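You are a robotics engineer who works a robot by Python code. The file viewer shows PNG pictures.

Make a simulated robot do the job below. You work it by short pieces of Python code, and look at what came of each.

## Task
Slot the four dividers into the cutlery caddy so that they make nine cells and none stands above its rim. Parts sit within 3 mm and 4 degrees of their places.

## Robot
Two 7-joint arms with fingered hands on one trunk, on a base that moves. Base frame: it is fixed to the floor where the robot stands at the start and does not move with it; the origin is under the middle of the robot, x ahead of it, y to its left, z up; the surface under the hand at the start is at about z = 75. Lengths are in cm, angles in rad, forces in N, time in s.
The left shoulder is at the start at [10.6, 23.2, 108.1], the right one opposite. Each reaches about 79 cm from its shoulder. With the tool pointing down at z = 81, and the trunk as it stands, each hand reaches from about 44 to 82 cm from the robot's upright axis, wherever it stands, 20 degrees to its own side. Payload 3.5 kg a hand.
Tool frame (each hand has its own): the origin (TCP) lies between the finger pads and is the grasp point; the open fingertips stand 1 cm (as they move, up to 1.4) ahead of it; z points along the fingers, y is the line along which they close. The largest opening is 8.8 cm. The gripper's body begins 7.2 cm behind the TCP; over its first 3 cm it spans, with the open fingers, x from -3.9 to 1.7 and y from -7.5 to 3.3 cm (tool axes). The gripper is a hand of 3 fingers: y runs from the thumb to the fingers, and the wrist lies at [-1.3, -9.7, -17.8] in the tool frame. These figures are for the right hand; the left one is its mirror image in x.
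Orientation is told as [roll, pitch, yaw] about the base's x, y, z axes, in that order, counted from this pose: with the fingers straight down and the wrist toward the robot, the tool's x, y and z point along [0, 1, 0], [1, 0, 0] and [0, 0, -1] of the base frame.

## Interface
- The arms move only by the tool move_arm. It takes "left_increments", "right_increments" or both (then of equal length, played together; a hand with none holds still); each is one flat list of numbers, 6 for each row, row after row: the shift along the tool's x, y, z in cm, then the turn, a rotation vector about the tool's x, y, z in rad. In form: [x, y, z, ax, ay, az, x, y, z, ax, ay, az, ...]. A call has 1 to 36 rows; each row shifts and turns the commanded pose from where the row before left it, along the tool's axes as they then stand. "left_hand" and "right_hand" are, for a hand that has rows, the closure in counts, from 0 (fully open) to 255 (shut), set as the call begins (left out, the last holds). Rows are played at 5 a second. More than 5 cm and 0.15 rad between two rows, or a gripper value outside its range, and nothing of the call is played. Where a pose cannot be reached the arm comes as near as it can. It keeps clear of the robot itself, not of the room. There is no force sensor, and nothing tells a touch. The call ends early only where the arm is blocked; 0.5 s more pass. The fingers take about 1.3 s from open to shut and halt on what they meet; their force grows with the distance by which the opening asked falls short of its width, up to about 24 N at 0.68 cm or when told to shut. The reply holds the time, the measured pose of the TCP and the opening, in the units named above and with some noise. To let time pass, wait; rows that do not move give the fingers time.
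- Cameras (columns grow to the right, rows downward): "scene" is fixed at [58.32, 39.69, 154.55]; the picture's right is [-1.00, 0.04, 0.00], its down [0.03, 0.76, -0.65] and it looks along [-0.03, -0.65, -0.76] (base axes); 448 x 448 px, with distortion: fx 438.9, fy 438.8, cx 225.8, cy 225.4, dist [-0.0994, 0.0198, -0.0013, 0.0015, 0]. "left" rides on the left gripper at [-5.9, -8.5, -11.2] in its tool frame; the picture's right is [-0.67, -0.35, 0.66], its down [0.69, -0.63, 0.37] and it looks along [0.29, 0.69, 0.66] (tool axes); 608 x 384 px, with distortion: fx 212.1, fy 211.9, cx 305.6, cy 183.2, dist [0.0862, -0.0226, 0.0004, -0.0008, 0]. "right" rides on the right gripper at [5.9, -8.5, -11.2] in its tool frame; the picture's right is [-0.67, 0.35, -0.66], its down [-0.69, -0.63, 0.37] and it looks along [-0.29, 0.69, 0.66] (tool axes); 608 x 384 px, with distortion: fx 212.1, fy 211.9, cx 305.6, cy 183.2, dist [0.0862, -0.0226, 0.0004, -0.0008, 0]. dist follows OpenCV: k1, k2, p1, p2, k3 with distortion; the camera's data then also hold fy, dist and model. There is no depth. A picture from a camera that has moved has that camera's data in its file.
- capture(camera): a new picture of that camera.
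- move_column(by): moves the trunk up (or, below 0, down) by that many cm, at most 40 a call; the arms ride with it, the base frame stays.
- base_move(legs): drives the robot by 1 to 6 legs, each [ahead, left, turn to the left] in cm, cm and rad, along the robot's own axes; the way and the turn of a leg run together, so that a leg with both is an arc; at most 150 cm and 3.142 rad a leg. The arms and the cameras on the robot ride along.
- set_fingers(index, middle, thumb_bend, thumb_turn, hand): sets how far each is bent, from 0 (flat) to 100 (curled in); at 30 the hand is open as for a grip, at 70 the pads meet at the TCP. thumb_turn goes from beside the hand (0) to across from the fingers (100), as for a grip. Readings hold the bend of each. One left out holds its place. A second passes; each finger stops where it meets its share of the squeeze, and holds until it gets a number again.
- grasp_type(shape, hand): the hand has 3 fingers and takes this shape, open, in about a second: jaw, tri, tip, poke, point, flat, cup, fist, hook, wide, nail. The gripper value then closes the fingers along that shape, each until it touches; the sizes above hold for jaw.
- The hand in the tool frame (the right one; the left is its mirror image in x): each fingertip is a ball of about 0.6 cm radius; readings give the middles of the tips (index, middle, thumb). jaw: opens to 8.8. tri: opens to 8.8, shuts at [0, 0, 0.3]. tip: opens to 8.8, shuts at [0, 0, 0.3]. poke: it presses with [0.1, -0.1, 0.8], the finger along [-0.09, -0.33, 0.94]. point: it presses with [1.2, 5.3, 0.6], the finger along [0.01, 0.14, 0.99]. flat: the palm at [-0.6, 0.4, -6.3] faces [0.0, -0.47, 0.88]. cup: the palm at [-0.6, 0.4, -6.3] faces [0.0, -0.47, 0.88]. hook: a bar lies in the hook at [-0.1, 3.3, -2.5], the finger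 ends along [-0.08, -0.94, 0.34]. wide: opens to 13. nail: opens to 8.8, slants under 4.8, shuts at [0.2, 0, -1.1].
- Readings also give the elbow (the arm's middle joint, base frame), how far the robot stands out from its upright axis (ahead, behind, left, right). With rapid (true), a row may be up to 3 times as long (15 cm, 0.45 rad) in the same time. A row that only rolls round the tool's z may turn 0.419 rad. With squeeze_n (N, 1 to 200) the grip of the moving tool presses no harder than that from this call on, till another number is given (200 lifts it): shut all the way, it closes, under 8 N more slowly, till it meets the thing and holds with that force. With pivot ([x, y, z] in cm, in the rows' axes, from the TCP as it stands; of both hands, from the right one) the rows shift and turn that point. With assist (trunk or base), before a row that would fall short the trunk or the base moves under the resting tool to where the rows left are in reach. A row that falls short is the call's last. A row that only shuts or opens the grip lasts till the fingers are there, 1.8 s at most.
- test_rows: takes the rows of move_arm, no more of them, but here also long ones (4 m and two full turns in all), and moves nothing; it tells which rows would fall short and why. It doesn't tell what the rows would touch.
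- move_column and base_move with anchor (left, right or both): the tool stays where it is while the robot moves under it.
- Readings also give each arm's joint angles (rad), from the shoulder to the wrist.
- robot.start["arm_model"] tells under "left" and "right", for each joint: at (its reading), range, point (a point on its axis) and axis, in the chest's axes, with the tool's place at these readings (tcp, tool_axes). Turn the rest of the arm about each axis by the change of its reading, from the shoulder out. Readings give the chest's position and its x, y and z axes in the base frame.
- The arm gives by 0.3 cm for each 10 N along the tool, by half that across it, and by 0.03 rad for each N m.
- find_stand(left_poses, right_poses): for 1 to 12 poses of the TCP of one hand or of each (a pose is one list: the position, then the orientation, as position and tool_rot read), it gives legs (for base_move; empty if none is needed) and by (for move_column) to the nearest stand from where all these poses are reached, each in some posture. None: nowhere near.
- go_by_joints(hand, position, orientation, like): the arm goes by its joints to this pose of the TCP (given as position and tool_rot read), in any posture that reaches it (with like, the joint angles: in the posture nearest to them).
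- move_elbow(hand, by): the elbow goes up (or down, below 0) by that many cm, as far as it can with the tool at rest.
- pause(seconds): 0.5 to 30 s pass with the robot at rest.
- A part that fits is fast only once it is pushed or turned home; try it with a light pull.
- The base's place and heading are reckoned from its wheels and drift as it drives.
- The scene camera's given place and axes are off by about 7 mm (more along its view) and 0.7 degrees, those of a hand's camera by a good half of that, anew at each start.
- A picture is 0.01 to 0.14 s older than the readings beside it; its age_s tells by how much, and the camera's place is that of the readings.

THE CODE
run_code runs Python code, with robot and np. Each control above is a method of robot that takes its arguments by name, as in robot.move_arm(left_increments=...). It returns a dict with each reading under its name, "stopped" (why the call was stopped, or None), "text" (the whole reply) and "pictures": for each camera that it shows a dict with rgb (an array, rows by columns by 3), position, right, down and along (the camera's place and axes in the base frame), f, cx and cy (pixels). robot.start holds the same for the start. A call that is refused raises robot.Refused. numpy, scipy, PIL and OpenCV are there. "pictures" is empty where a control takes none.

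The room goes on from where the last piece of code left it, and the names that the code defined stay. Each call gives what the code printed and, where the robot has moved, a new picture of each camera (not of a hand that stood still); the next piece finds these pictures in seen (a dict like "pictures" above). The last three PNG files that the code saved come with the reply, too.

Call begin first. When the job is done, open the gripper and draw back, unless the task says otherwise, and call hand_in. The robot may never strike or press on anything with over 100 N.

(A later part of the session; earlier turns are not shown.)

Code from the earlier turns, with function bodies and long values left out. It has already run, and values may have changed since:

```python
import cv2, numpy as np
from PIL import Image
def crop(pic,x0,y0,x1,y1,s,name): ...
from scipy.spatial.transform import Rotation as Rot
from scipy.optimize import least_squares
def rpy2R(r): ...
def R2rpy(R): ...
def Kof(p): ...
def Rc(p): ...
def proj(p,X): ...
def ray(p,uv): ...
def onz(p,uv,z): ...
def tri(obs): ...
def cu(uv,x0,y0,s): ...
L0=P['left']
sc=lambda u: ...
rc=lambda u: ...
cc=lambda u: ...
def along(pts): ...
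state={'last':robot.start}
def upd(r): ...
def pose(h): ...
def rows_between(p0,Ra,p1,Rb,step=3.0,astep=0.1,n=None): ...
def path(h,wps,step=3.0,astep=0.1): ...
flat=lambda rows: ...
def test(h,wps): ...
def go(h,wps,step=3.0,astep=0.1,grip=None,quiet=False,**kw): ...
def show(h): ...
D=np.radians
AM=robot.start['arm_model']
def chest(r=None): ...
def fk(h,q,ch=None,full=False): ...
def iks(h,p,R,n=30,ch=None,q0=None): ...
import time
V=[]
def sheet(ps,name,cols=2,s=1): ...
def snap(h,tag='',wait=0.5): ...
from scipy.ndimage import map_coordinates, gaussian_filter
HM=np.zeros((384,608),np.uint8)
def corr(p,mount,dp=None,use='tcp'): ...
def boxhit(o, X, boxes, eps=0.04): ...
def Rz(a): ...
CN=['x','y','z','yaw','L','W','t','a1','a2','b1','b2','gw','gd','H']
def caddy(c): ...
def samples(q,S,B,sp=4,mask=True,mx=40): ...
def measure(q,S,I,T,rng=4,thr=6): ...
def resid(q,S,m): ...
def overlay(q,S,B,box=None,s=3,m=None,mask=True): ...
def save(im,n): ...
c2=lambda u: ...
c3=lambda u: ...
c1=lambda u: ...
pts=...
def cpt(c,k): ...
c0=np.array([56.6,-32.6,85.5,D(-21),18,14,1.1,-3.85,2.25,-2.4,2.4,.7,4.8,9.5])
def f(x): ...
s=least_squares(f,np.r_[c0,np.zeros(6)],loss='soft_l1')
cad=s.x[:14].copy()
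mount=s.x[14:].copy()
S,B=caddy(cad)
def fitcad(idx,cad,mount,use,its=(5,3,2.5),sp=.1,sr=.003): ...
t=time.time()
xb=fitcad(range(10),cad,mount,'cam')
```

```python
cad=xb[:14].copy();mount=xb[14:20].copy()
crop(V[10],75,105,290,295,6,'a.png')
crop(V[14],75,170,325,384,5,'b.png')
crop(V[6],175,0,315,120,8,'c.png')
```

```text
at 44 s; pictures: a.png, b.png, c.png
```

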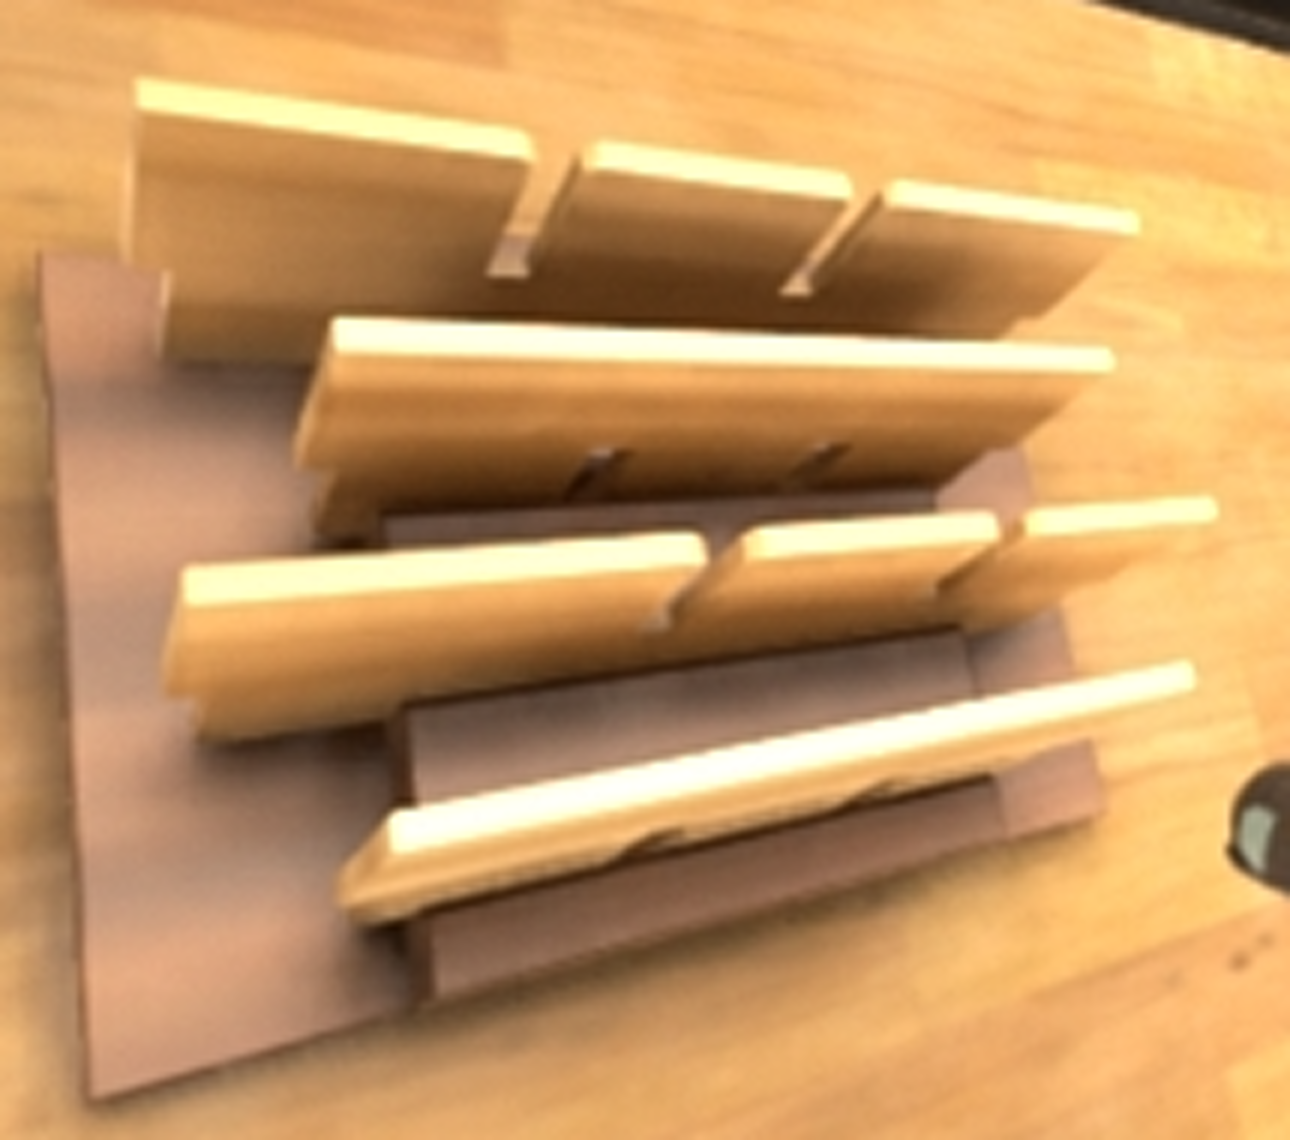

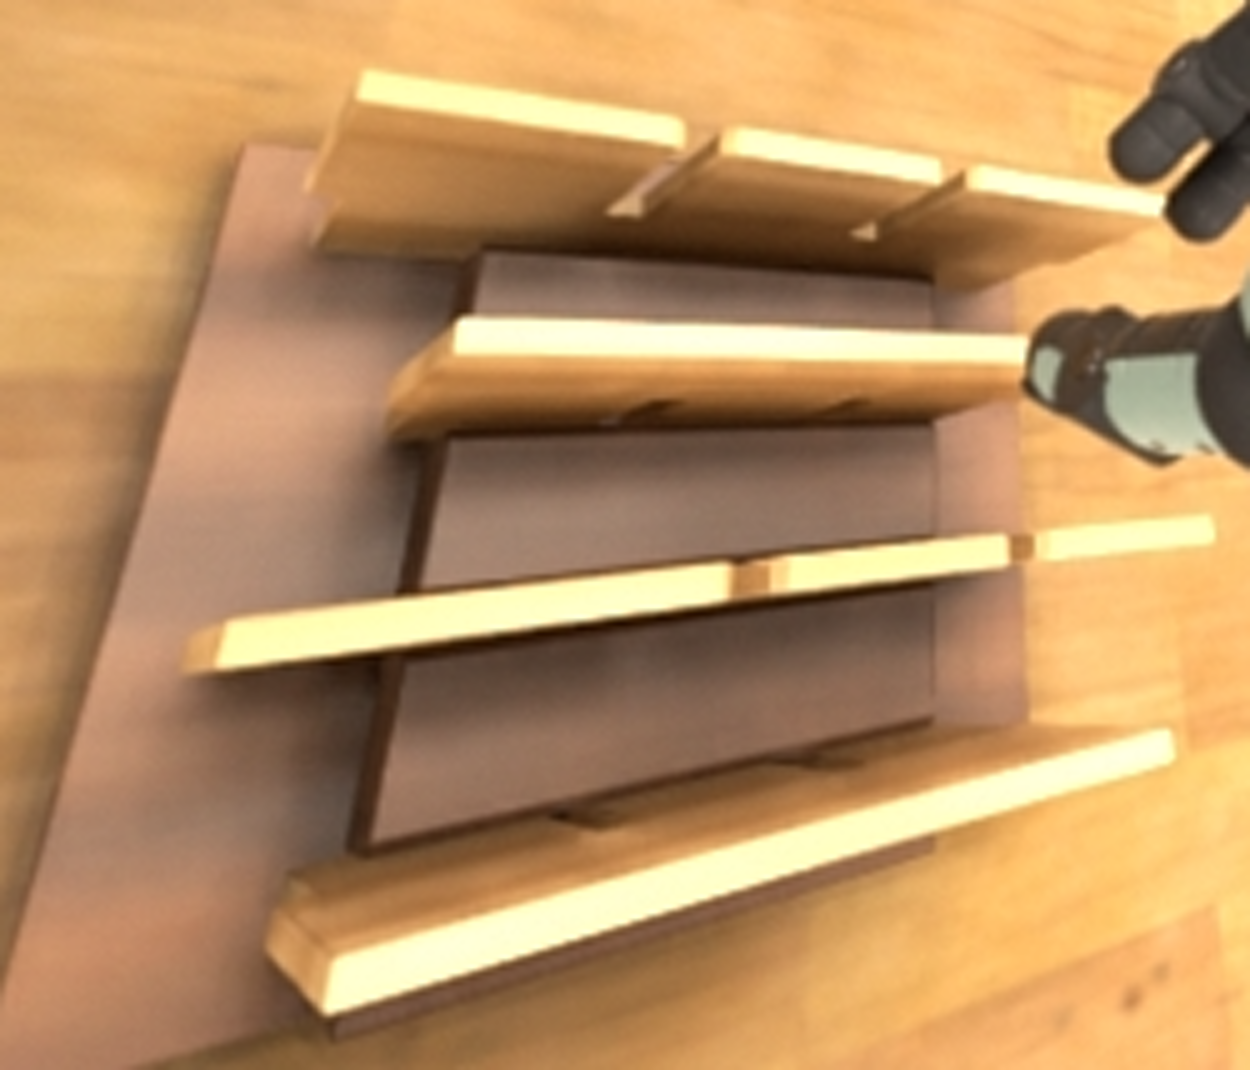

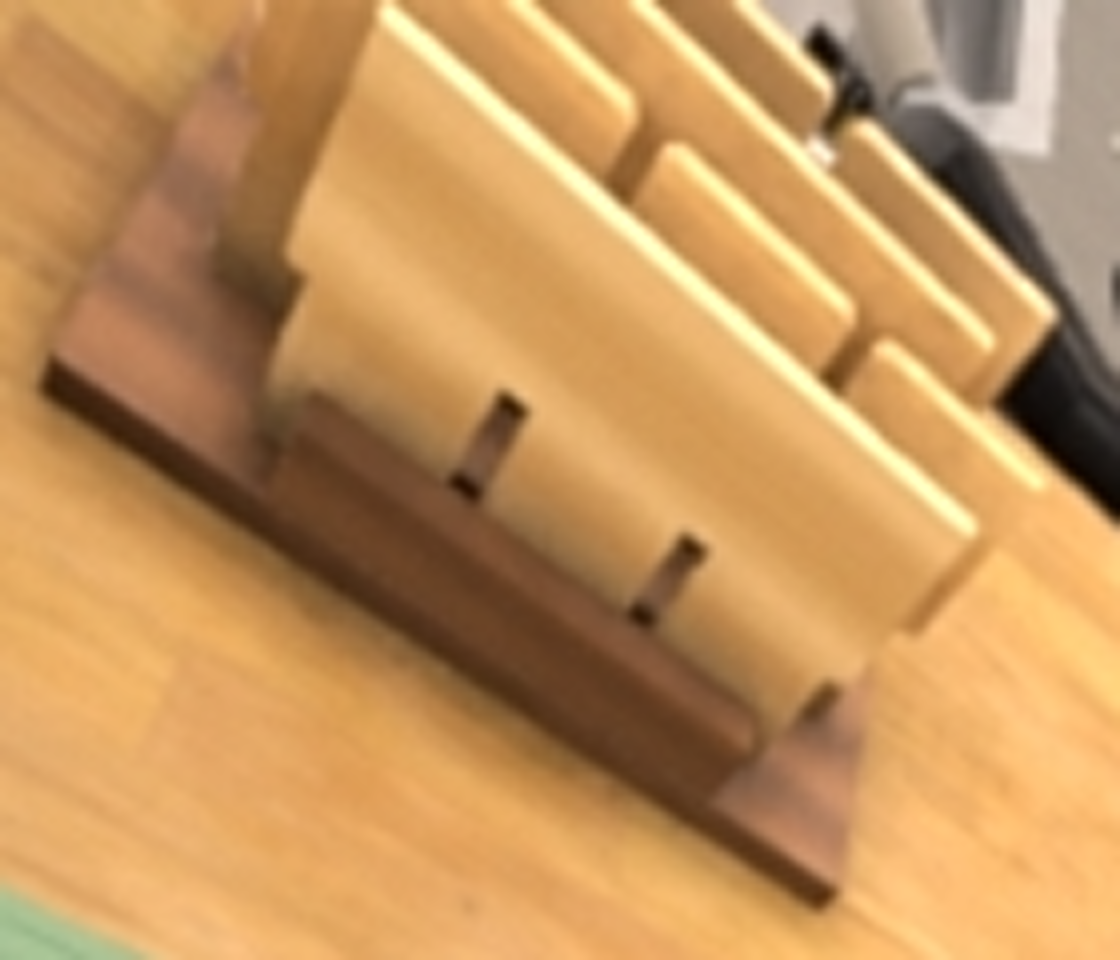

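```python
DN=['Lt','Lb','he','H','th','n1','n2','nw','nd']
def divider(g,top,o,R):
    Lt,Lb,he,H,th,n1,n2,nw,nd=g;S=[];a,b=Lt/2,Lb/2;ch=.3
    for s in(-1,1):
        y=s*th/2
        zt,zb=0,-H
        if top:
            for u,v in[(-a,n1-nw/2-ch),(n1+nw/2+ch,n2-nw/2-ch),(n2+nw/2+ch,a)]:S.append([(u,y,0),(v,y,0)])
            S.append([(-b,y,-H),(b,y,-H)])
        else:
            S.append([(-a,y,0),(a,y,0)])
            for u,v in[(-b,n1-nw/2-ch),(n1+nw/2+ch,n2-nw/2-ch),(n2+nw/2+ch,b)]:S.append([(u,y,-H),(v,y,-H)])
        for e in(-1,1):
            S.append([(e*a,y,0),(e*a,y,-he+.2)]);S.append([(e*b,y,-he-.2),(e*b,y,-H+.2)]);S.append([(e*(a-.1),y,-he),(e*(b+.15),y,-he)])
            for n in(n1,n2):
                S.append([(n+e*nw/2,y,-.4),(n+e*nw/2,y,-nd+.2)] if top else [(n+e*nw/2,y,-nd-.2),(n+e*nw/2,y,-H+.4)])
        for n in(n1,n2):S.append([(n-nw/3,y,-nd),(n+nw/3,y,-nd)])
        S.append([(s*a,-th/3,0),(s*a,th/3,0)])
    S=np.array(S,float)@R.T+o
    def bx(x0,x1,z0,z1):return (o+R@[(x0+x1)/2,0,(z0+z1)/2],R,((x1-x0)/2,th/2,(z1-z0)/2))
    B=[bx(-b,n1-nw/2,-H,0),bx(n1+nw/2,n2-nw/2,-H,0),bx(n2+nw/2,b,-H,0),bx(-a,-b+.5,-he,0),bx(b-.5,a,-he,0),bx(-b,b,-H,-nd) if top else bx(-b,b,-nd,0)]
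    return S,B
def P6(v): return np.array(v[:3]),Rot.from_euler('xyz',v[3:6]).as_matrix()
CV=lambda i:corr(V[i],mount,None,'cam')
a_=lambda u:cu(u,75,105,6);b_=lambda u:cu(u,75,170,5)
ends={}
for n,u,v,w in[('D1n',(390,833),(330,987),(11,(155,183))),('D1f',(1191,675),(1172,746),(11,(269,265))),('D2n',(185,586),(218,647),(12,(143,170))),('D2f',(1215,508),(1212,528),(12,(303,298))),('D3n',(333,336),(456,338),(13,(116,216))),('D3f',(1113,360),None,(13,(255,310))),('D4n',(137,93),(362,88),(13,(144,169))),('D4f',(1138,222),None,(13,(286,281)))]:
    ob=[(CV(10),a_(u)),(CV(w[0]),w[1])]+([(CV(14),b_(v))] if v else [])
    X,e=tri(ob);ends[n]=X;print(n,X,e)
```

```text
D1n [57.11  1.69 84.45] [array([-0.6,  3.8]), array([ 4.2, -0.8]), array([-2.1, -0.4])]
D1f [71.34 -3.4  85.26] [array([0.1, 0.8]), array([ 0.9, -0.5]), array([-0.6, -0.2])]
D2n [56.64  6.47 85.75] [array([-0.2, -0.2]), array([-0.6,  0.1]), array([ 0.7, -0.3])]
D2f [74.65 -0.05 85.4 ] [array([-0.1,  0.3]), array([ 0.4, -0.2]), array([ 0., -0.])]
D3n [60.02  9.75 85.37] [array([0.5, 0.7]), array([ 0.1, -1. ]), array([ 0.3, -0.1])]
D3f [74.11  4.6  85.62] [array([-0.1, -0. ]), array([0. , 0.2])]
D4n [59.72 14.56 85.02] [array([0.9, 1.3]), array([-0.4, -0.9]), array([ 0.5, -0.7])]
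D4f [77.14  7.78 85.93] [array([0., 0.]), array([-0., -0.])]
at 44 s; pictures: none, as the robot has not moved
```

```python
TOP={1:False,2:True,3:False,4:True}
G={1:np.array([15,13.6,5.6,9.6,.6,-2.4,2.4,.75,4.8]),3:np.array([15,13.6,5.6,9.6,.6,-2.4,2.4,.75,4.8]),2:np.array([19,17.6,5.6,9.6,.6,-2.2,3.8,.75,4.8]),4:np.array([19,17.6,5.6,9.6,.6,-3.8,2.2,.75,4.8])}
PO={}
for k in(1,2,3,4):
    c=(ends[f'D{k}n']+ends[f'D{k}f'])/2;PO[k]=np.r_[c[:2],85.5,0,0,D(-20)]
def rack(G,PO):
    S=[];B=[]
    for k in G:
        s_,b_=divider(G[k],TOP[k],*P6(PO[k]));S.append(s_);B+=b_
    return np.concatenate(S),B
def rails():
    c=np.mean([PO[k][:3] for k in PO],0);R=Rz(D(-20));return [(c+R@[0,y,-8.6],R,(5,1.7,1.2)) for y in(-8.4,-4.2,0,4.2,8.4)]
RB=rails()
idx=[6,10,11,12,13,14,15]
def unpack(x):
    g=x[:18];sh=lambda k:np.r_[x[0+(k%2)],x[2+(k%2)],x[4],x[5],x[6],x[9+2*(k-1)],x[10+2*(k-1)],x[7],x[8]]
    return {k:sh(k) for k in(1,2,3,4)},{k:x[17+6*(k-1):23+6*(k-1)] for k in(1,2,3,4)},x[41:].reshape(-1,6)
x=np.r_[19,15,17.6,13.6,5.6,9.6,.6,.75,4.8,-2.4,2.4,-2.2,3.8,-2.4,2.4,-3.8,2.2,np.concatenate([PO[k] for k in(1,2,3,4)]),np.zeros(6*len(idx))];x0=x.copy()
def robust(nd,c=.5):
    def loss(z):
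        rho=np.stack([z,np.ones_like(z),np.zeros_like(z)]);t=1+z[:nd]/c
        rho[0,:nd]=c*np.log(t);rho[1,:nd]=1/t;rho[2,:nd]=-1/c/t**2;return rho
    return loss
for rng in(4,3,2,2):
    g,po,dp=unpack(x);S,B=rack(g,po);ms=[]
    for j,i in enumerate(idx):
        q=corr(V[i],mount,dp[j],'cam');I,T=samples(q,S,B+RB,4,mx=20);ms.append(measure(q,S,I,T,rng))
    def f(x):
        g,po,dp=unpack(x);S,B=rack(g,po)
        return np.concatenate([resid(corr(V[i],mount,dp[j],'cam'),S,ms[j])/.8 for j,i in enumerate(idx)]+[(dp[:,:3]/.04).ravel(),(dp[:,3:]/.0015).ravel(),(x[:17]-x0[:17])/.3])
    nd=sum(len(m[0]) for m in ms);s=least_squares(f,x,loss=robust(nd),max_nfev=12,x_scale='jac');x=s.x
G,PO,dp=unpack(x)
for k in G:print(k,G[k],PO[k][:3],np.degrees(PO[k][3:]))
print(np.median(np.abs(s.fun[:nd])),nd);print(dp*[1,1,1,57,57,57])
S,B=rack(G,PO)
save(overlay(corr(V[10],mount,dp[1],'cam'),S,B+RB,(75,105,290,295),6),'a.png')
save(overlay(corr(V[13],mount,dp[4],'cam'),S,B+RB,(0,150,300,384),4),'b.png')
```

```text
1 [14.92 13.73  5.63  9.19  0.62 -2.4   2.38  0.79  4.92] [64.08 -0.7  85.7 ] [ -0.23  -0.17 -20.04]
2 [18.87 17.68  5.63  9.19  0.62 -2.19  3.77  0.79  4.92] [65.52  3.22 85.73] [  0.15  -0.01 -20.04]
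3 [14.92 13.73  5.63  9.19  0.62 -2.51  2.45  0.79  4.92] [66.96  7.16 85.75] [  1.18  -0.39 -20.14]
4 [18.87 17.68  5.63  9.19  0.62 -3.79  2.16  0.79  4.92] [68.4  11.07 85.74] [  0.63  -0.13 -20.05]
0.22630917134747286 2495
[[ 0.03 -0.01 -0.01  0.09 -0.07 -0.02]
 [ 0.    0.    0.02  0.03 -0.   -0.02]
 [ 0.04  0.    0.02  0.06 -0.09  0.03]
 [-0.03 -0.04 -0.02  0.05  0.1   0.07]
 [-0.06  0.02  0.03 -0.12  0.02 -0.08]
 [-0.   -0.03  0.02 -0.01 -0.03 -0.04]
 [ 0.02  0.05 -0.06  0.01  0.04 -0.06]]
at 44 s; pictures: a.png, b.png
```

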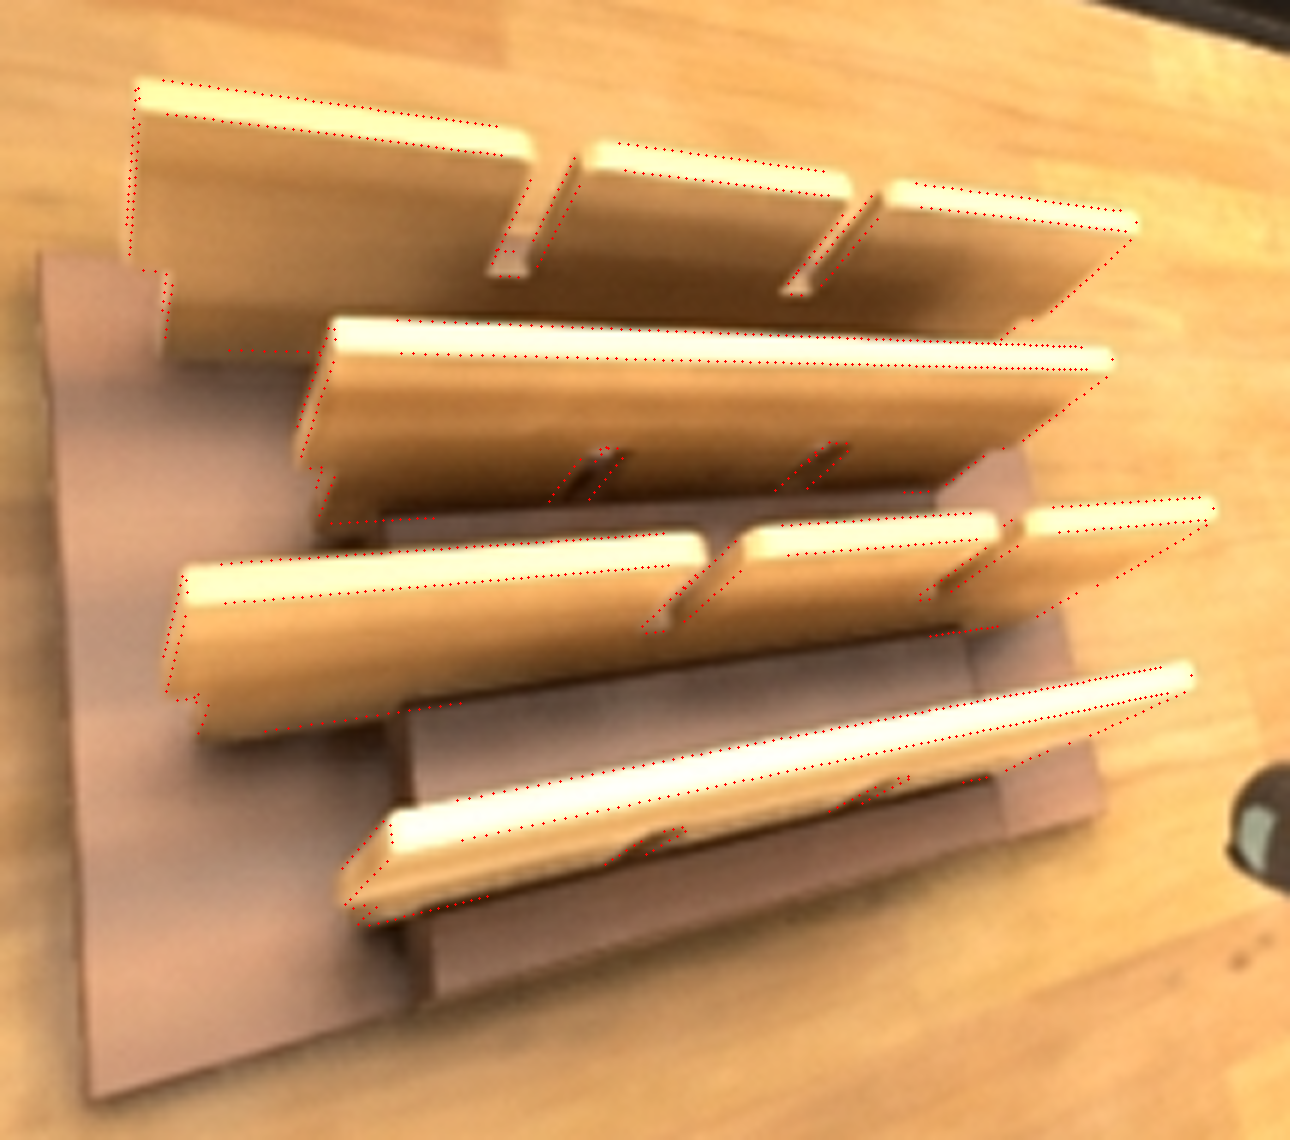

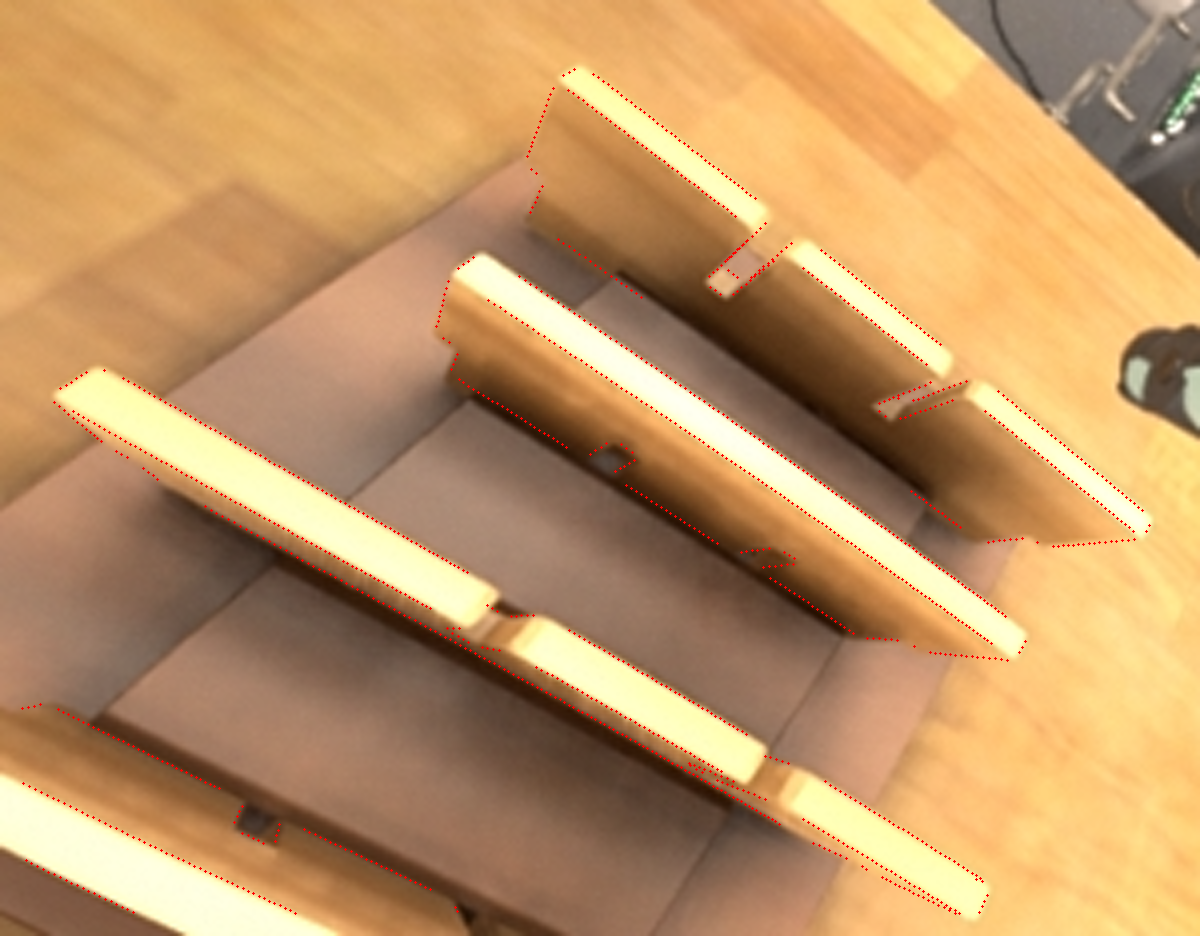

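```python
for i in range(4,16):
    q=CV(i);p=V[i];print(i,(p['tR'].T@(q['position']-p['tp'])),np.degrees(R2rpy(p['tR'])[2]).round(0),np.degrees(Rot.from_matrix(Rc(q)@p['tR']@Rc({'right':[-0.670,0.349,-0.655],'down':[-0.6855,-0.630,0.366],'along':[-0.284,0.694,0.661]}).T).as_rotvec()))
def tipsov(i,s=10,box=(265,175,345,270)):
    q=CV(i);p=V[i];x0,y0,x1,y1=box
    im=cv2.resize(q['rgb'][y0:y1,x0:x1],None,fx=s,fy=s,interpolation=cv2.INTER_CUBIC)
    for t in p['tips']:
        X=p['tp']+p['tR']@t;u=(proj(q,X)[0]-[x0,y0]+.5)*s;r=.6/((X-q['position'])@q['along'])*212*s
        cv2.circle(im,(int(u[0]),int(u[1])),int(r),(255,0,0),1)
    return im
save(np.hstack([tipsov(13),tipsov(7)]),'a.png')
```

```text
4 [  6.14  -9.1  -11.24] 69.0 [0.02 0.06 0.26]
5 [  6.12  -9.25 -11.17] 69.0 [ 0.08 -0.02  0.06]
6 [  6.12  -9.21 -11.2 ] 45.0 [0.04 0.01 0.05]
7 [  5.84  -9.12 -11.12] -0.0 [0.05 0.3  0.23]
8 [  5.96  -9.07 -11.18] -55.0 [0.   0.15 0.06]
9 [  5.88  -9.12 -11.27] -21.0 [0.15 0.19 0.1 ]
10 [  6.04  -9.18 -11.13] 20.0 [-0.    0.16  0.16]
11 [  6.15  -9.38 -11.22] 70.0 [0.03 0.2  0.23]
12 [  6.15  -9.11 -11.33] 70.0 [0.15 0.03 0.1 ]
13 [  6.12  -9.11 -11.17] 70.0 [0.18 0.14 0.25]
14 [  6.1   -9.1  -11.17] 35.0 [0.05 0.07 0.17]
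15 [  5.99  -9.25 -11.25] 0.0 [0.12 0.04 0.14]
at 44 s; pictures: a.png
```

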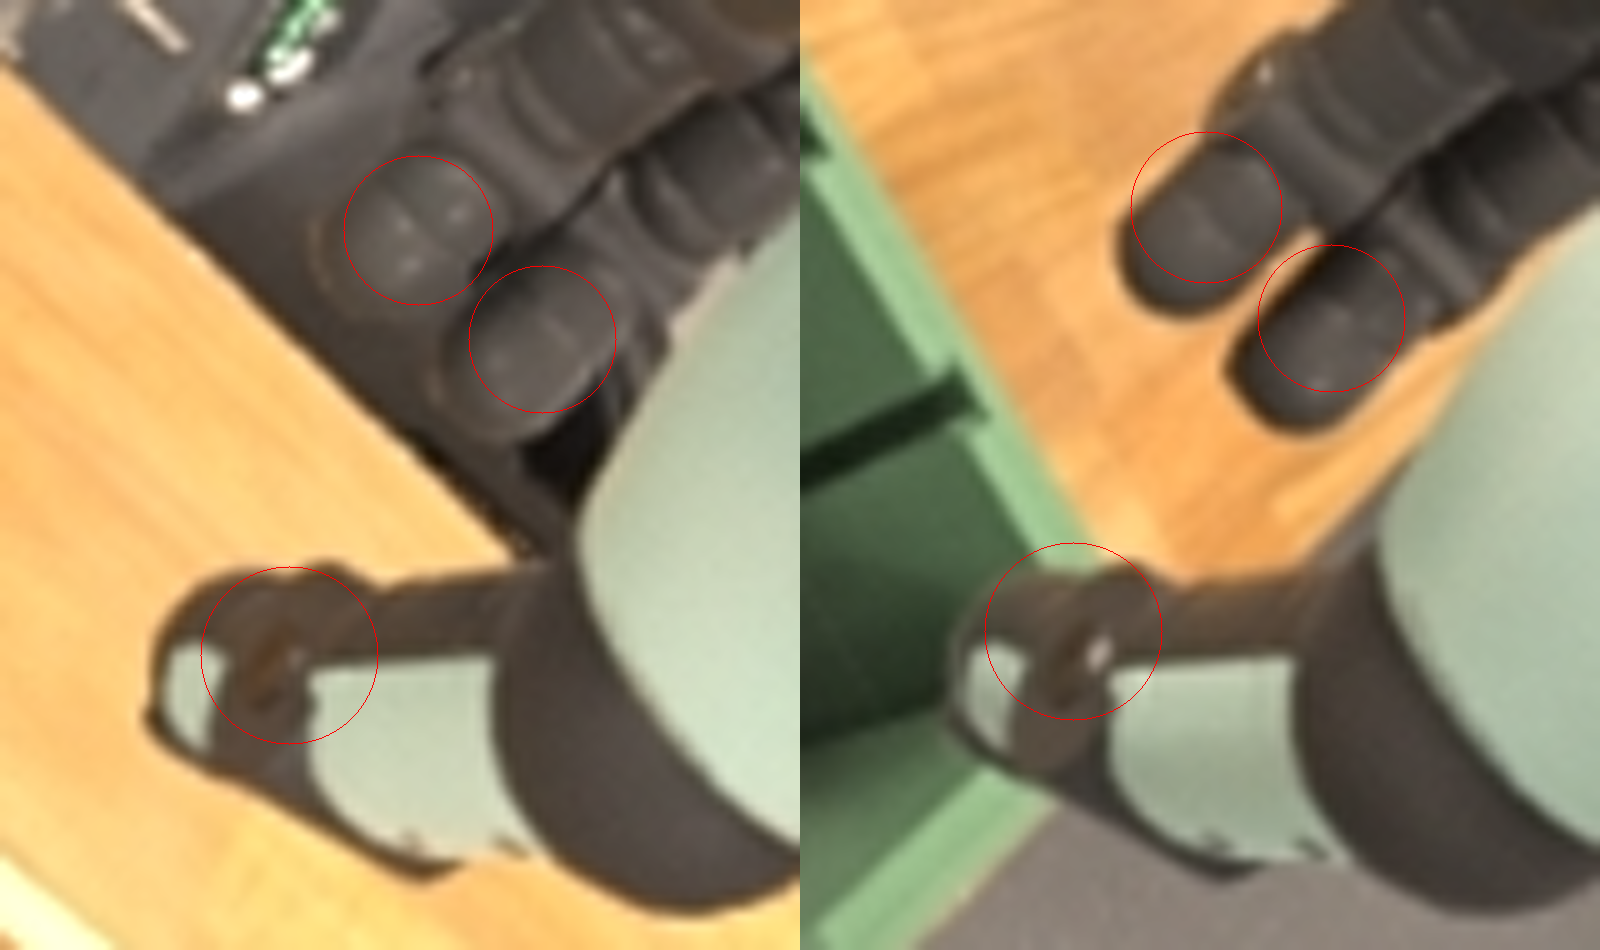

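```python
RG=np.array(AM['right']['range'])
def track(q,wps,n=14):
    q=np.array(q,float);p,R=fk('right',q);out=[]
    for p1,y1 in wps:
        p1=np.array(p1,float);y0=out[-1][3] if out else y1
        for k in range(1,n+1):
            pt=p+(p1-p)*k/n;y=y0+(y1-y0)*k/n;Rt=rpy2R([0,0,D(y)]);qp=q.copy()
            def f(q):
                a,A=fk('right',q);return np.r_[5*(a-pt),100*Rot.from_matrix(Rt.T@A).as_rotvec(),.5*(q-qp),0.5*((q-RG.mean(1))/(RG[:,1]-RG[:,0])*2)**5]
            s=least_squares(f,np.clip(q,RG[:,0]+1e-4,RG[:,1]-1e-4),bounds=(RG[:,0],RG[:,1]),max_nfev=30);q=s.x
            out.append((q.copy(),np.linalg.norm(s.fun[:6])/5,np.abs(q-qp).max(),y))
        p=p1
        seg=out[-n:];print(' to',p1,y1,'q',q,'err',round(max(o[1] for o in seg),2),'jump',round(max(o[2] for o in seg),2),'margin',round(min(np.minimum(o[0]-RG[:,0],RG[:,1]-o[0]).min() for o in seg),2),'elbow',fk('right',q,None,True)[2][3])
    return q
print('B pick70');track([1.29,0.78,-0.87,1.55,-2.06,1.31,2.45],[((65.5,3.2,84),70),((65.5,3.2,98),70),((62,-25,102),70),((58,-30,102),-20),((56.2,-30.4,100),-110),((56.2,-30.4,84),-110)])
print('B pick-110');track([2.02,0.21,-2.02,0.81,-1.92,2.23,-1.17],[((65.5,3.2,84),-110),((65.5,3.2,98),-110),((62,-25,102),-110),((60,-30,102),-20),((54.6,-34.9,100),70),((54.6,-34.9,84),70)])
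print('A pick70');track([1.22,0.71,-0.73,1.54,1.77,-1.44,0.07],[((65.5,3.2,84),70),((65.5,3.2,98),70),((62,-25,102),70),((58,-30,102),-20),((56.2,-30.4,100),-110),((56.2,-30.4,84),-110)])
```

```text
B pick70
 to [65.5  3.2 84. ] 70 q [ 1.24  0.77 -0.8   1.61 -2.14  1.37  2.46] err 0.0 jump 0.01 margin 0.54 elbow [ 44.79 -27.64  96.7 ]
 to [65.5  3.2 98. ] 70 q [ 1.49  0.82 -0.71  1.59 -2.07  1.64  2.45] err 0.0 jump 0.02 margin 0.53 elbow [ 47.01 -26.91 104.21]
 to [ 62. -25. 102.] 70 q [ 1.25  1.48 -0.58  1.49 -1.61  1.8   1.77] err 0.0 jump 0.07 margin 0.58 elbow [ 33.75 -40.85 109.65]
 to [ 58. -30. 102.] -20 q [ 0.76  1.33  0.19  1.99 -2.86  2.37  3.  ] err 2.07 jump 0.4 margin 0.0 elbow [ 30.74 -42.1  102.16]
 to [ 56.2 -30.4 100. ] -110 q [ 1.94  0.7  -2.57  0.03 -2.31  2.86  3.  ] err 15.67 jump 0.98 margin 0.0 elbow [ 48.84 -21.5  111.67]
 to [ 56.2 -30.4  84. ] -110 q [ 1.64  0.63 -2.57  0.03 -2.15  2.86  3.  ] err 17.43 jump 0.02 margin 0.0 elbow [ 48.54 -21.98 102.24]
B pick-110
 to [65.5  3.2 84. ] -110 q [ 2.03  0.26 -1.98  0.92 -1.93  2.21 -1.09] err 0.0 jump 0.02 margin 0.56 elbow [ 48.9   -6.62 111.78]
 to [65.5  3.2 98. ] -110 q [ 2.33  0.31 -2.12  0.9  -1.85  2.45 -1.41] err 0.0 jump 0.03 margin 0.41 elbow [ 46.15  -5.74 120.58]
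 to [ 62. -25. 102.] -110 q [ 2.42  1.15 -2.16  1.55 -2.18  2.34 -1.5 ] err 0.0 jump 0.1 margin 0.41 elbow [ 39.51 -29.26 125.2 ]
 to [ 60. -30. 102.] -20 q [ 2.18  1.84 -1.71  2.04 -2.19  1.48 -2.53] err 0.0 jump 0.11 margin 0.43 elbow [ 25.49 -41.94 117.82]
 to [ 54.6 -34.9 100. ] 70 q [-0.09  2.42 -0.22  1.46 -2.64 -1.46 -1.34] err 11.75 jump 1.63 margin 0.0 elbow [ 26.64 -35.09 126.17]
 to [ 54.6 -34.9  84. ] 70 q [-0.69  2.41  0.05  1.48 -2.56 -1.11 -1.8 ] err 0.0 jump 0.06 margin 0.15 elbow [ 32.22 -36.21 120.43]
A pick70
 to [65.5  3.2 84. ] 70 q [ 1.19  0.72 -0.72  1.61  1.76 -1.45  0.11] err 0.0 jump 0.01 margin 0.91 elbow [ 44.49 -26.95  95.17]
 to [65.5  3.2 98. ] 70 q [ 1.47  0.8  -0.68  1.59  2.04 -1.68  0.31] err 0.0 jump 0.02 margin 0.82 elbow [ 47.08 -26.57 103.51]
 to [ 62. -25. 102.] 70 q [ 1.11  1.31 -0.25  1.48  2.59 -2.04 -0.05] err 0.0 jump 0.05 margin 0.27 elbow [ 35.63 -39.87 105.33]
 to [ 58. -30. 102.] -20 q [ 0.77  1.78 -0.16  2.06  1.89 -1.7   1.53] err 0.0 jump 0.16 margin 0.35 elbow [ 25.06 -43.25 113.32]
 to [ 56.2 -30.4 100. ] -110 q [ 2.68  1.28 -2.57  1.73  2.53 -2.    3.  ] err 2.52 jump 0.33 margin 0.0 elbow [ 34.27 -32.14 127.61]
 to [ 56.2 -30.4  84. ] -110 q [ 2.3   1.16 -2.57  1.76  2.25 -1.53  3.  ] err 2.51 jump 0.03 margin 0.0 elbow [ 40.59 -31.   121.83]
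at 44 s; pictures: none, as the robot has not moved
```

```python
RN=Rot.from_matrix([Rc(V[i])@V[i]['tR'] for i in range(4,16)]).mean().as_matrix();print(RN.round(4).tolist())
CT=np.array([5.9,-8.5,-11.2])
def tcp_of(p):
    R=Rc(p).T@RN;return p['position']-R@CT,R
def look(tag=''):
    p=snap('right',tag);state['view']=p;return p
def cam(p): return corr(p,mount,None,'cam')
def rel(wps,step=3.0,astep=.1,grip=None,p=None,**kw):
    # waypoints in the camera-calibrated world, from the last look
    a,A=tcp_of(p or state['view']);rows=[]
    for b,Bq in wps:
        b=np.array(b,float);Bq=A if Bq is None else (Bq if np.shape(Bq)==(3,3) else rpy2R(Bq))
        rows+=rows_between(a,A,b,Bq,step,astep);a,A=b,Bq
    for i in range(0,len(rows),36):
        k=dict(right_increments=flat(rows[i:i+36]),**kw)
        if grip is not None:k['right_hand']=int(grip)
        r=upd(robot.move_arm(**k))
        if r.get('stopped'):break
    p=look();t,T=tcp_of(p)
    print('tcp',t,np.degrees(R2rpy(T)),'err',t-a,np.degrees(Rot.from_matrix(T@A.T).as_rotvec()),'gap',r['right_finger_gap'],'q',np.array(r['right_joint angles']),r['stopped'] or '')
    return p
look()
tg=PO[4][:3];Rg=rpy2R([0,0,D(69.95)])
rel([((68.4,9,96),rpy2R([0,0,D(50)])),((tg[0],tg[1],90),Rg)],grip=206)
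for i in range(2): rel([((tg[0],tg[1],89),Rg)],step=1)
l=snap('left','',0);s_=snap('scene','',0)
crop(l,400,0,608,240,5,'a.png');crop(s_,80,230,260,440,5,'b.png')
print(state['last']['right_fingertips'])
```

```text
[[-0.6696, 0.3484, -0.656], [-0.6856, -0.6297, 0.3654], [-0.2857, 0.6944, 0.6604]]
tcp [68.46 11.01 89.94] [ 0.06 -0.13 69.61] err [ 0.06 -0.06 -0.06] [ 0.14  0.01 -0.34] gap 1.59 q [ 1.35  0.41 -0.56  1.37  1.68 -1.71  0.23] 
tcp [68.48 11.14 88.89] [ 0.07 -0.11 70.19] err [ 0.07  0.08 -0.11] [0.13 0.03 0.24] gap 1.59 q [ 1.34  0.41 -0.56  1.37  1.67 -1.7   0.21] 
tcp [68.3  11.18 89.  ] [ 0.   -0.01 70.26] err [-0.1   0.11  0.  ] [0.01 0.   0.31] gap 1.59 q [ 1.34  0.41 -0.56  1.37  1.68 -1.7   0.21] 
[[0.52, 1.36, 0.47], [-0.91, 1.41, 0.33], [-0.05, -1.51, 0.15]]
at 51 s; pictures: scene, right, a.png, b.png
```

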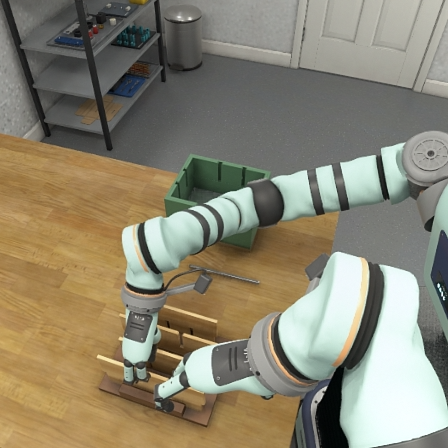

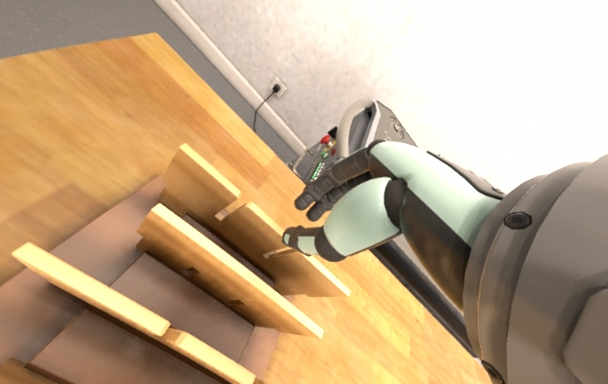

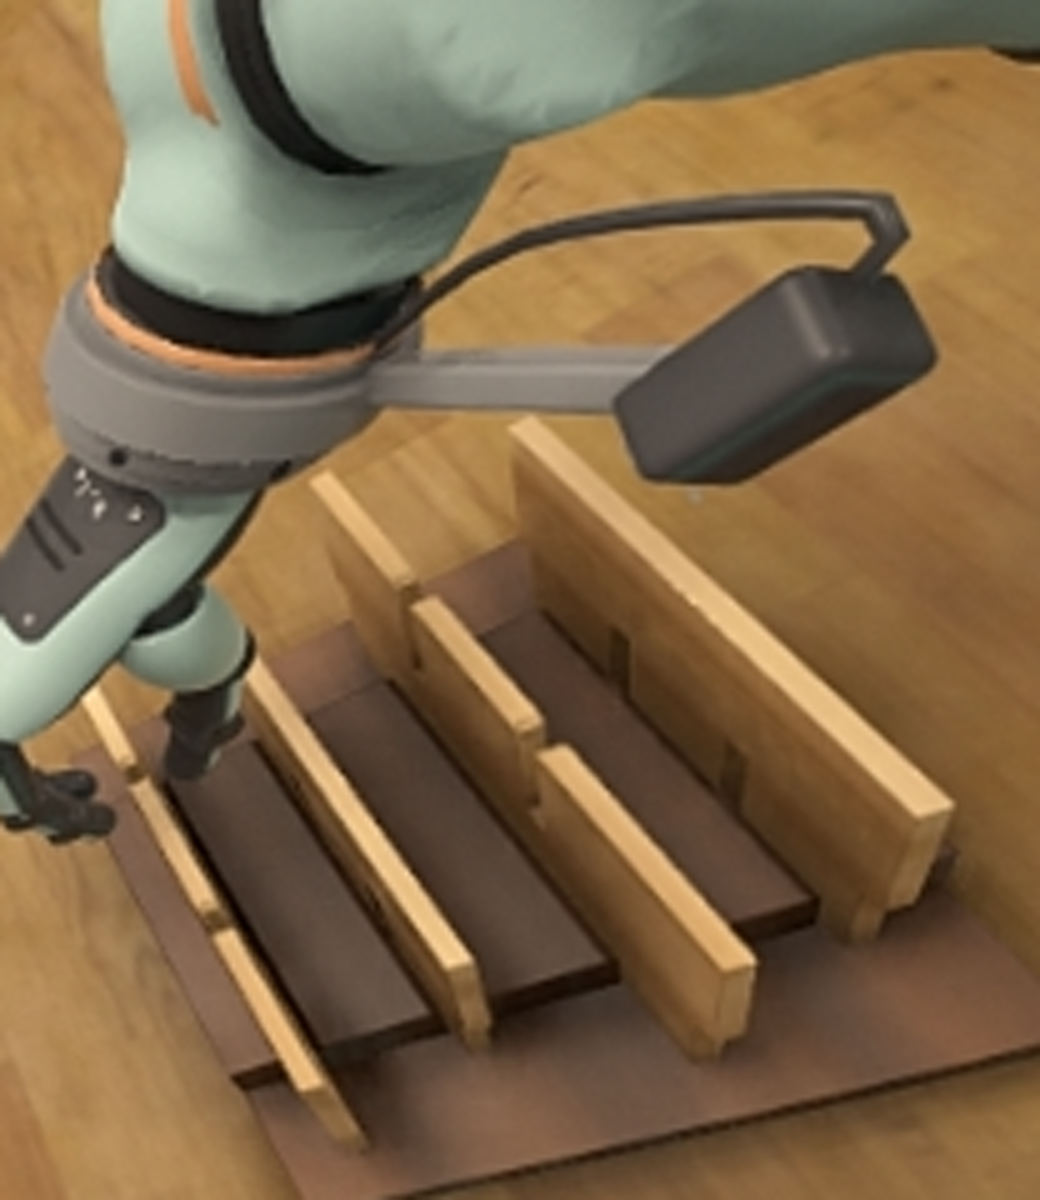

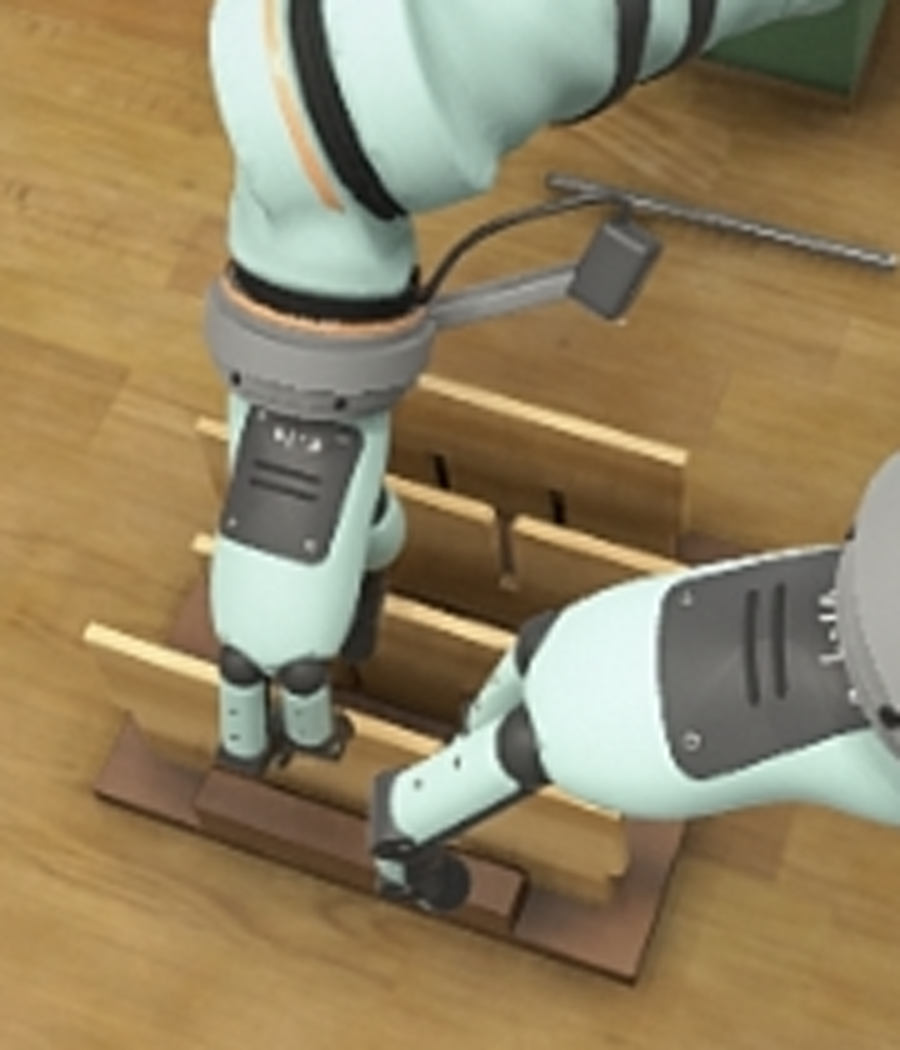

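```python
rel([((68.4,9,104),Rg)])
test('left',[((52,27,104),[0,D(-15),D(-10)])])
```

```text
tcp [ 68.48   9.   104.14] [ 0.13 -0.04 69.69] err [ 0.08 -0.    0.14] [ 0.08  0.11 -0.26] gap 1.59 q [ 1.64  0.52 -0.52  1.29  2.   -1.93  0.4 ] 
left hand would fall short: row 1 (row 1: joint 4 at its end (1 is at the shoulder); short by 1.0 cm and 0.035 rad; another posture of the arm reaches the last pose; with assist the robot looks for a place from which the rows are in reach)
left fingertips at the last pose, as now bent (base frame): [[56.4, 25.8, 105.2], [56.8, 27.2, 105.1], [47.1, 28.0, 102.7]]
at 53 s; pictures: scene, right
```

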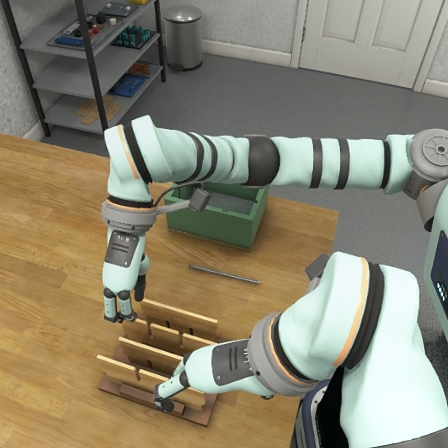

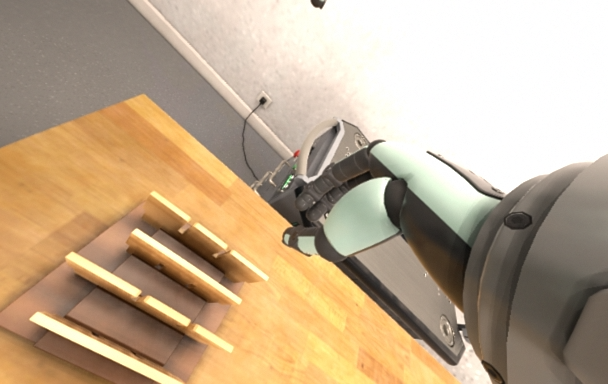

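```python
RNL=Rc(L0)@rpy2R(robot.start['left_tool_rot']);CTL=np.array([-5.9,-8.5,-11.2])
def fake_left(p,R):
    q=dict(L0);q['position']=np.array(p)+R@CTL;q['right'],q['down'],q['along']=RNL@R.T;q['cam']='left';return q
for p,r in[((58,27,102),[0,D(-30),D(0)]),((58,27,104),[0,D(-35),D(10)]),((58,29,106),[0,D(-40),D(15)]),((58,27,102),[0,D(-20),D(0)])]:
    q=fake_left(p,rpy2R(r));print(q['position'],proj(q,[(68.4,9,104),(68.4,9,112)]));
test('left',[((58,27,104),[0,D(-35),D(10)])])
```

```text
[ 45.04  21.1  107.45] [[437.78  11.66]
 [375.22 -75.29]]
[ 45.84  18.87 108.3 ] [[504.66   2.99]
 [430.8  -92.07]]
[ 46.28  19.75 109.12] [[ 597.9   -21.55]
 [ 506.04 -123.35]]
[ 46.18  21.1  109.62] [[ 428.09   -8.75]
 [ 366.12 -118.71]]
left hand would fall short: row 1 (row 1: joint 4 at its end (1 is at the shoulder); short by 1.2 cm and 0.105 rad; another posture of the arm reaches the last pose; with assist the robot looks for a place from which the rows are in reach)
left fingertips at the last pose, as now bent (base frame): [[62.0, 27.4, 106.8], [61.9, 28.8, 106.8], [53.8, 26.5, 101.2]]
at 53 s; pictures: scene
```

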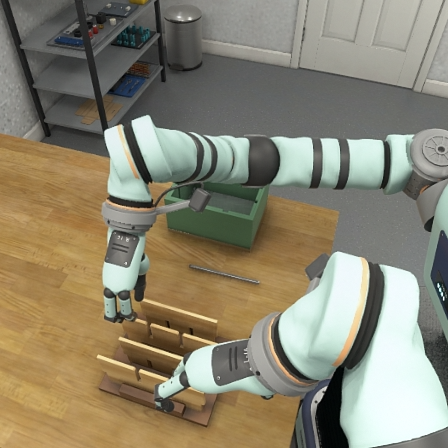

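```python
wp=[((64,-2,112),[D(44),0,D(7)])]
test('right',wp)
go('right',wp,grip=206);p=look()
def profile(s_,name=None):
    tp,tR=pose('right');ys=np.arange(-8,8,.02);zs=np.arange(-10,2,.02);Y,Z=np.meshgrid(ys,zs)
    X=tp+Y.reshape(-1,1)*tR[:,1]+Z.reshape(-1,1)*tR[:,2];uv=proj(s_,X).astype(np.float32)
    im=cv2.remap(s_['rgb'],uv[:,0].reshape(Y.shape),uv[:,1].reshape(Y.shape),cv2.INTER_CUBIC)
    for t in state['last']['right_fingertips']: cv2.circle(im,(int((t[1]+8)*50),int((t[2]+10)*50)),30,(255,0,0),1)
    for i in range(17):
        for j in range(13): cv2.circle(im,(i*50,j*50),2,(0,0,255),-1)
    return im
a=profile(snap('scene','',0))
upd(robot.move_arm(right_increments=[0]*6,right_hand=236));look();print(state['last']['right_finger_gap'],state['last']['right_fingertips'])
b=profile(snap('scene','',0))
save(np.hstack([a,b]),'a.png')
```

```text
every row is in reach
right fingertips at the last pose, as now bent (base frame): [[65.3, -1.3, 112.1], [65.4, -2.3, 111.2], [62.5, -2.1, 111.9]]
right t 56.5 [64.04, -1.91, 112.11] [0.763, -0.003, 0.118] gap 1.59 q [1.37, 1.038, -0.328, 1.854, 1.957, -1.611, 1.651] elb [42.87, -33.47, 105.4]
0.59 [[0.45, 0.93, 0.34], [-0.87, 0.87, 0.41], [-0.04, -1.01, 0.29]]
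at 59 s; pictures: scene, right, a.png
```

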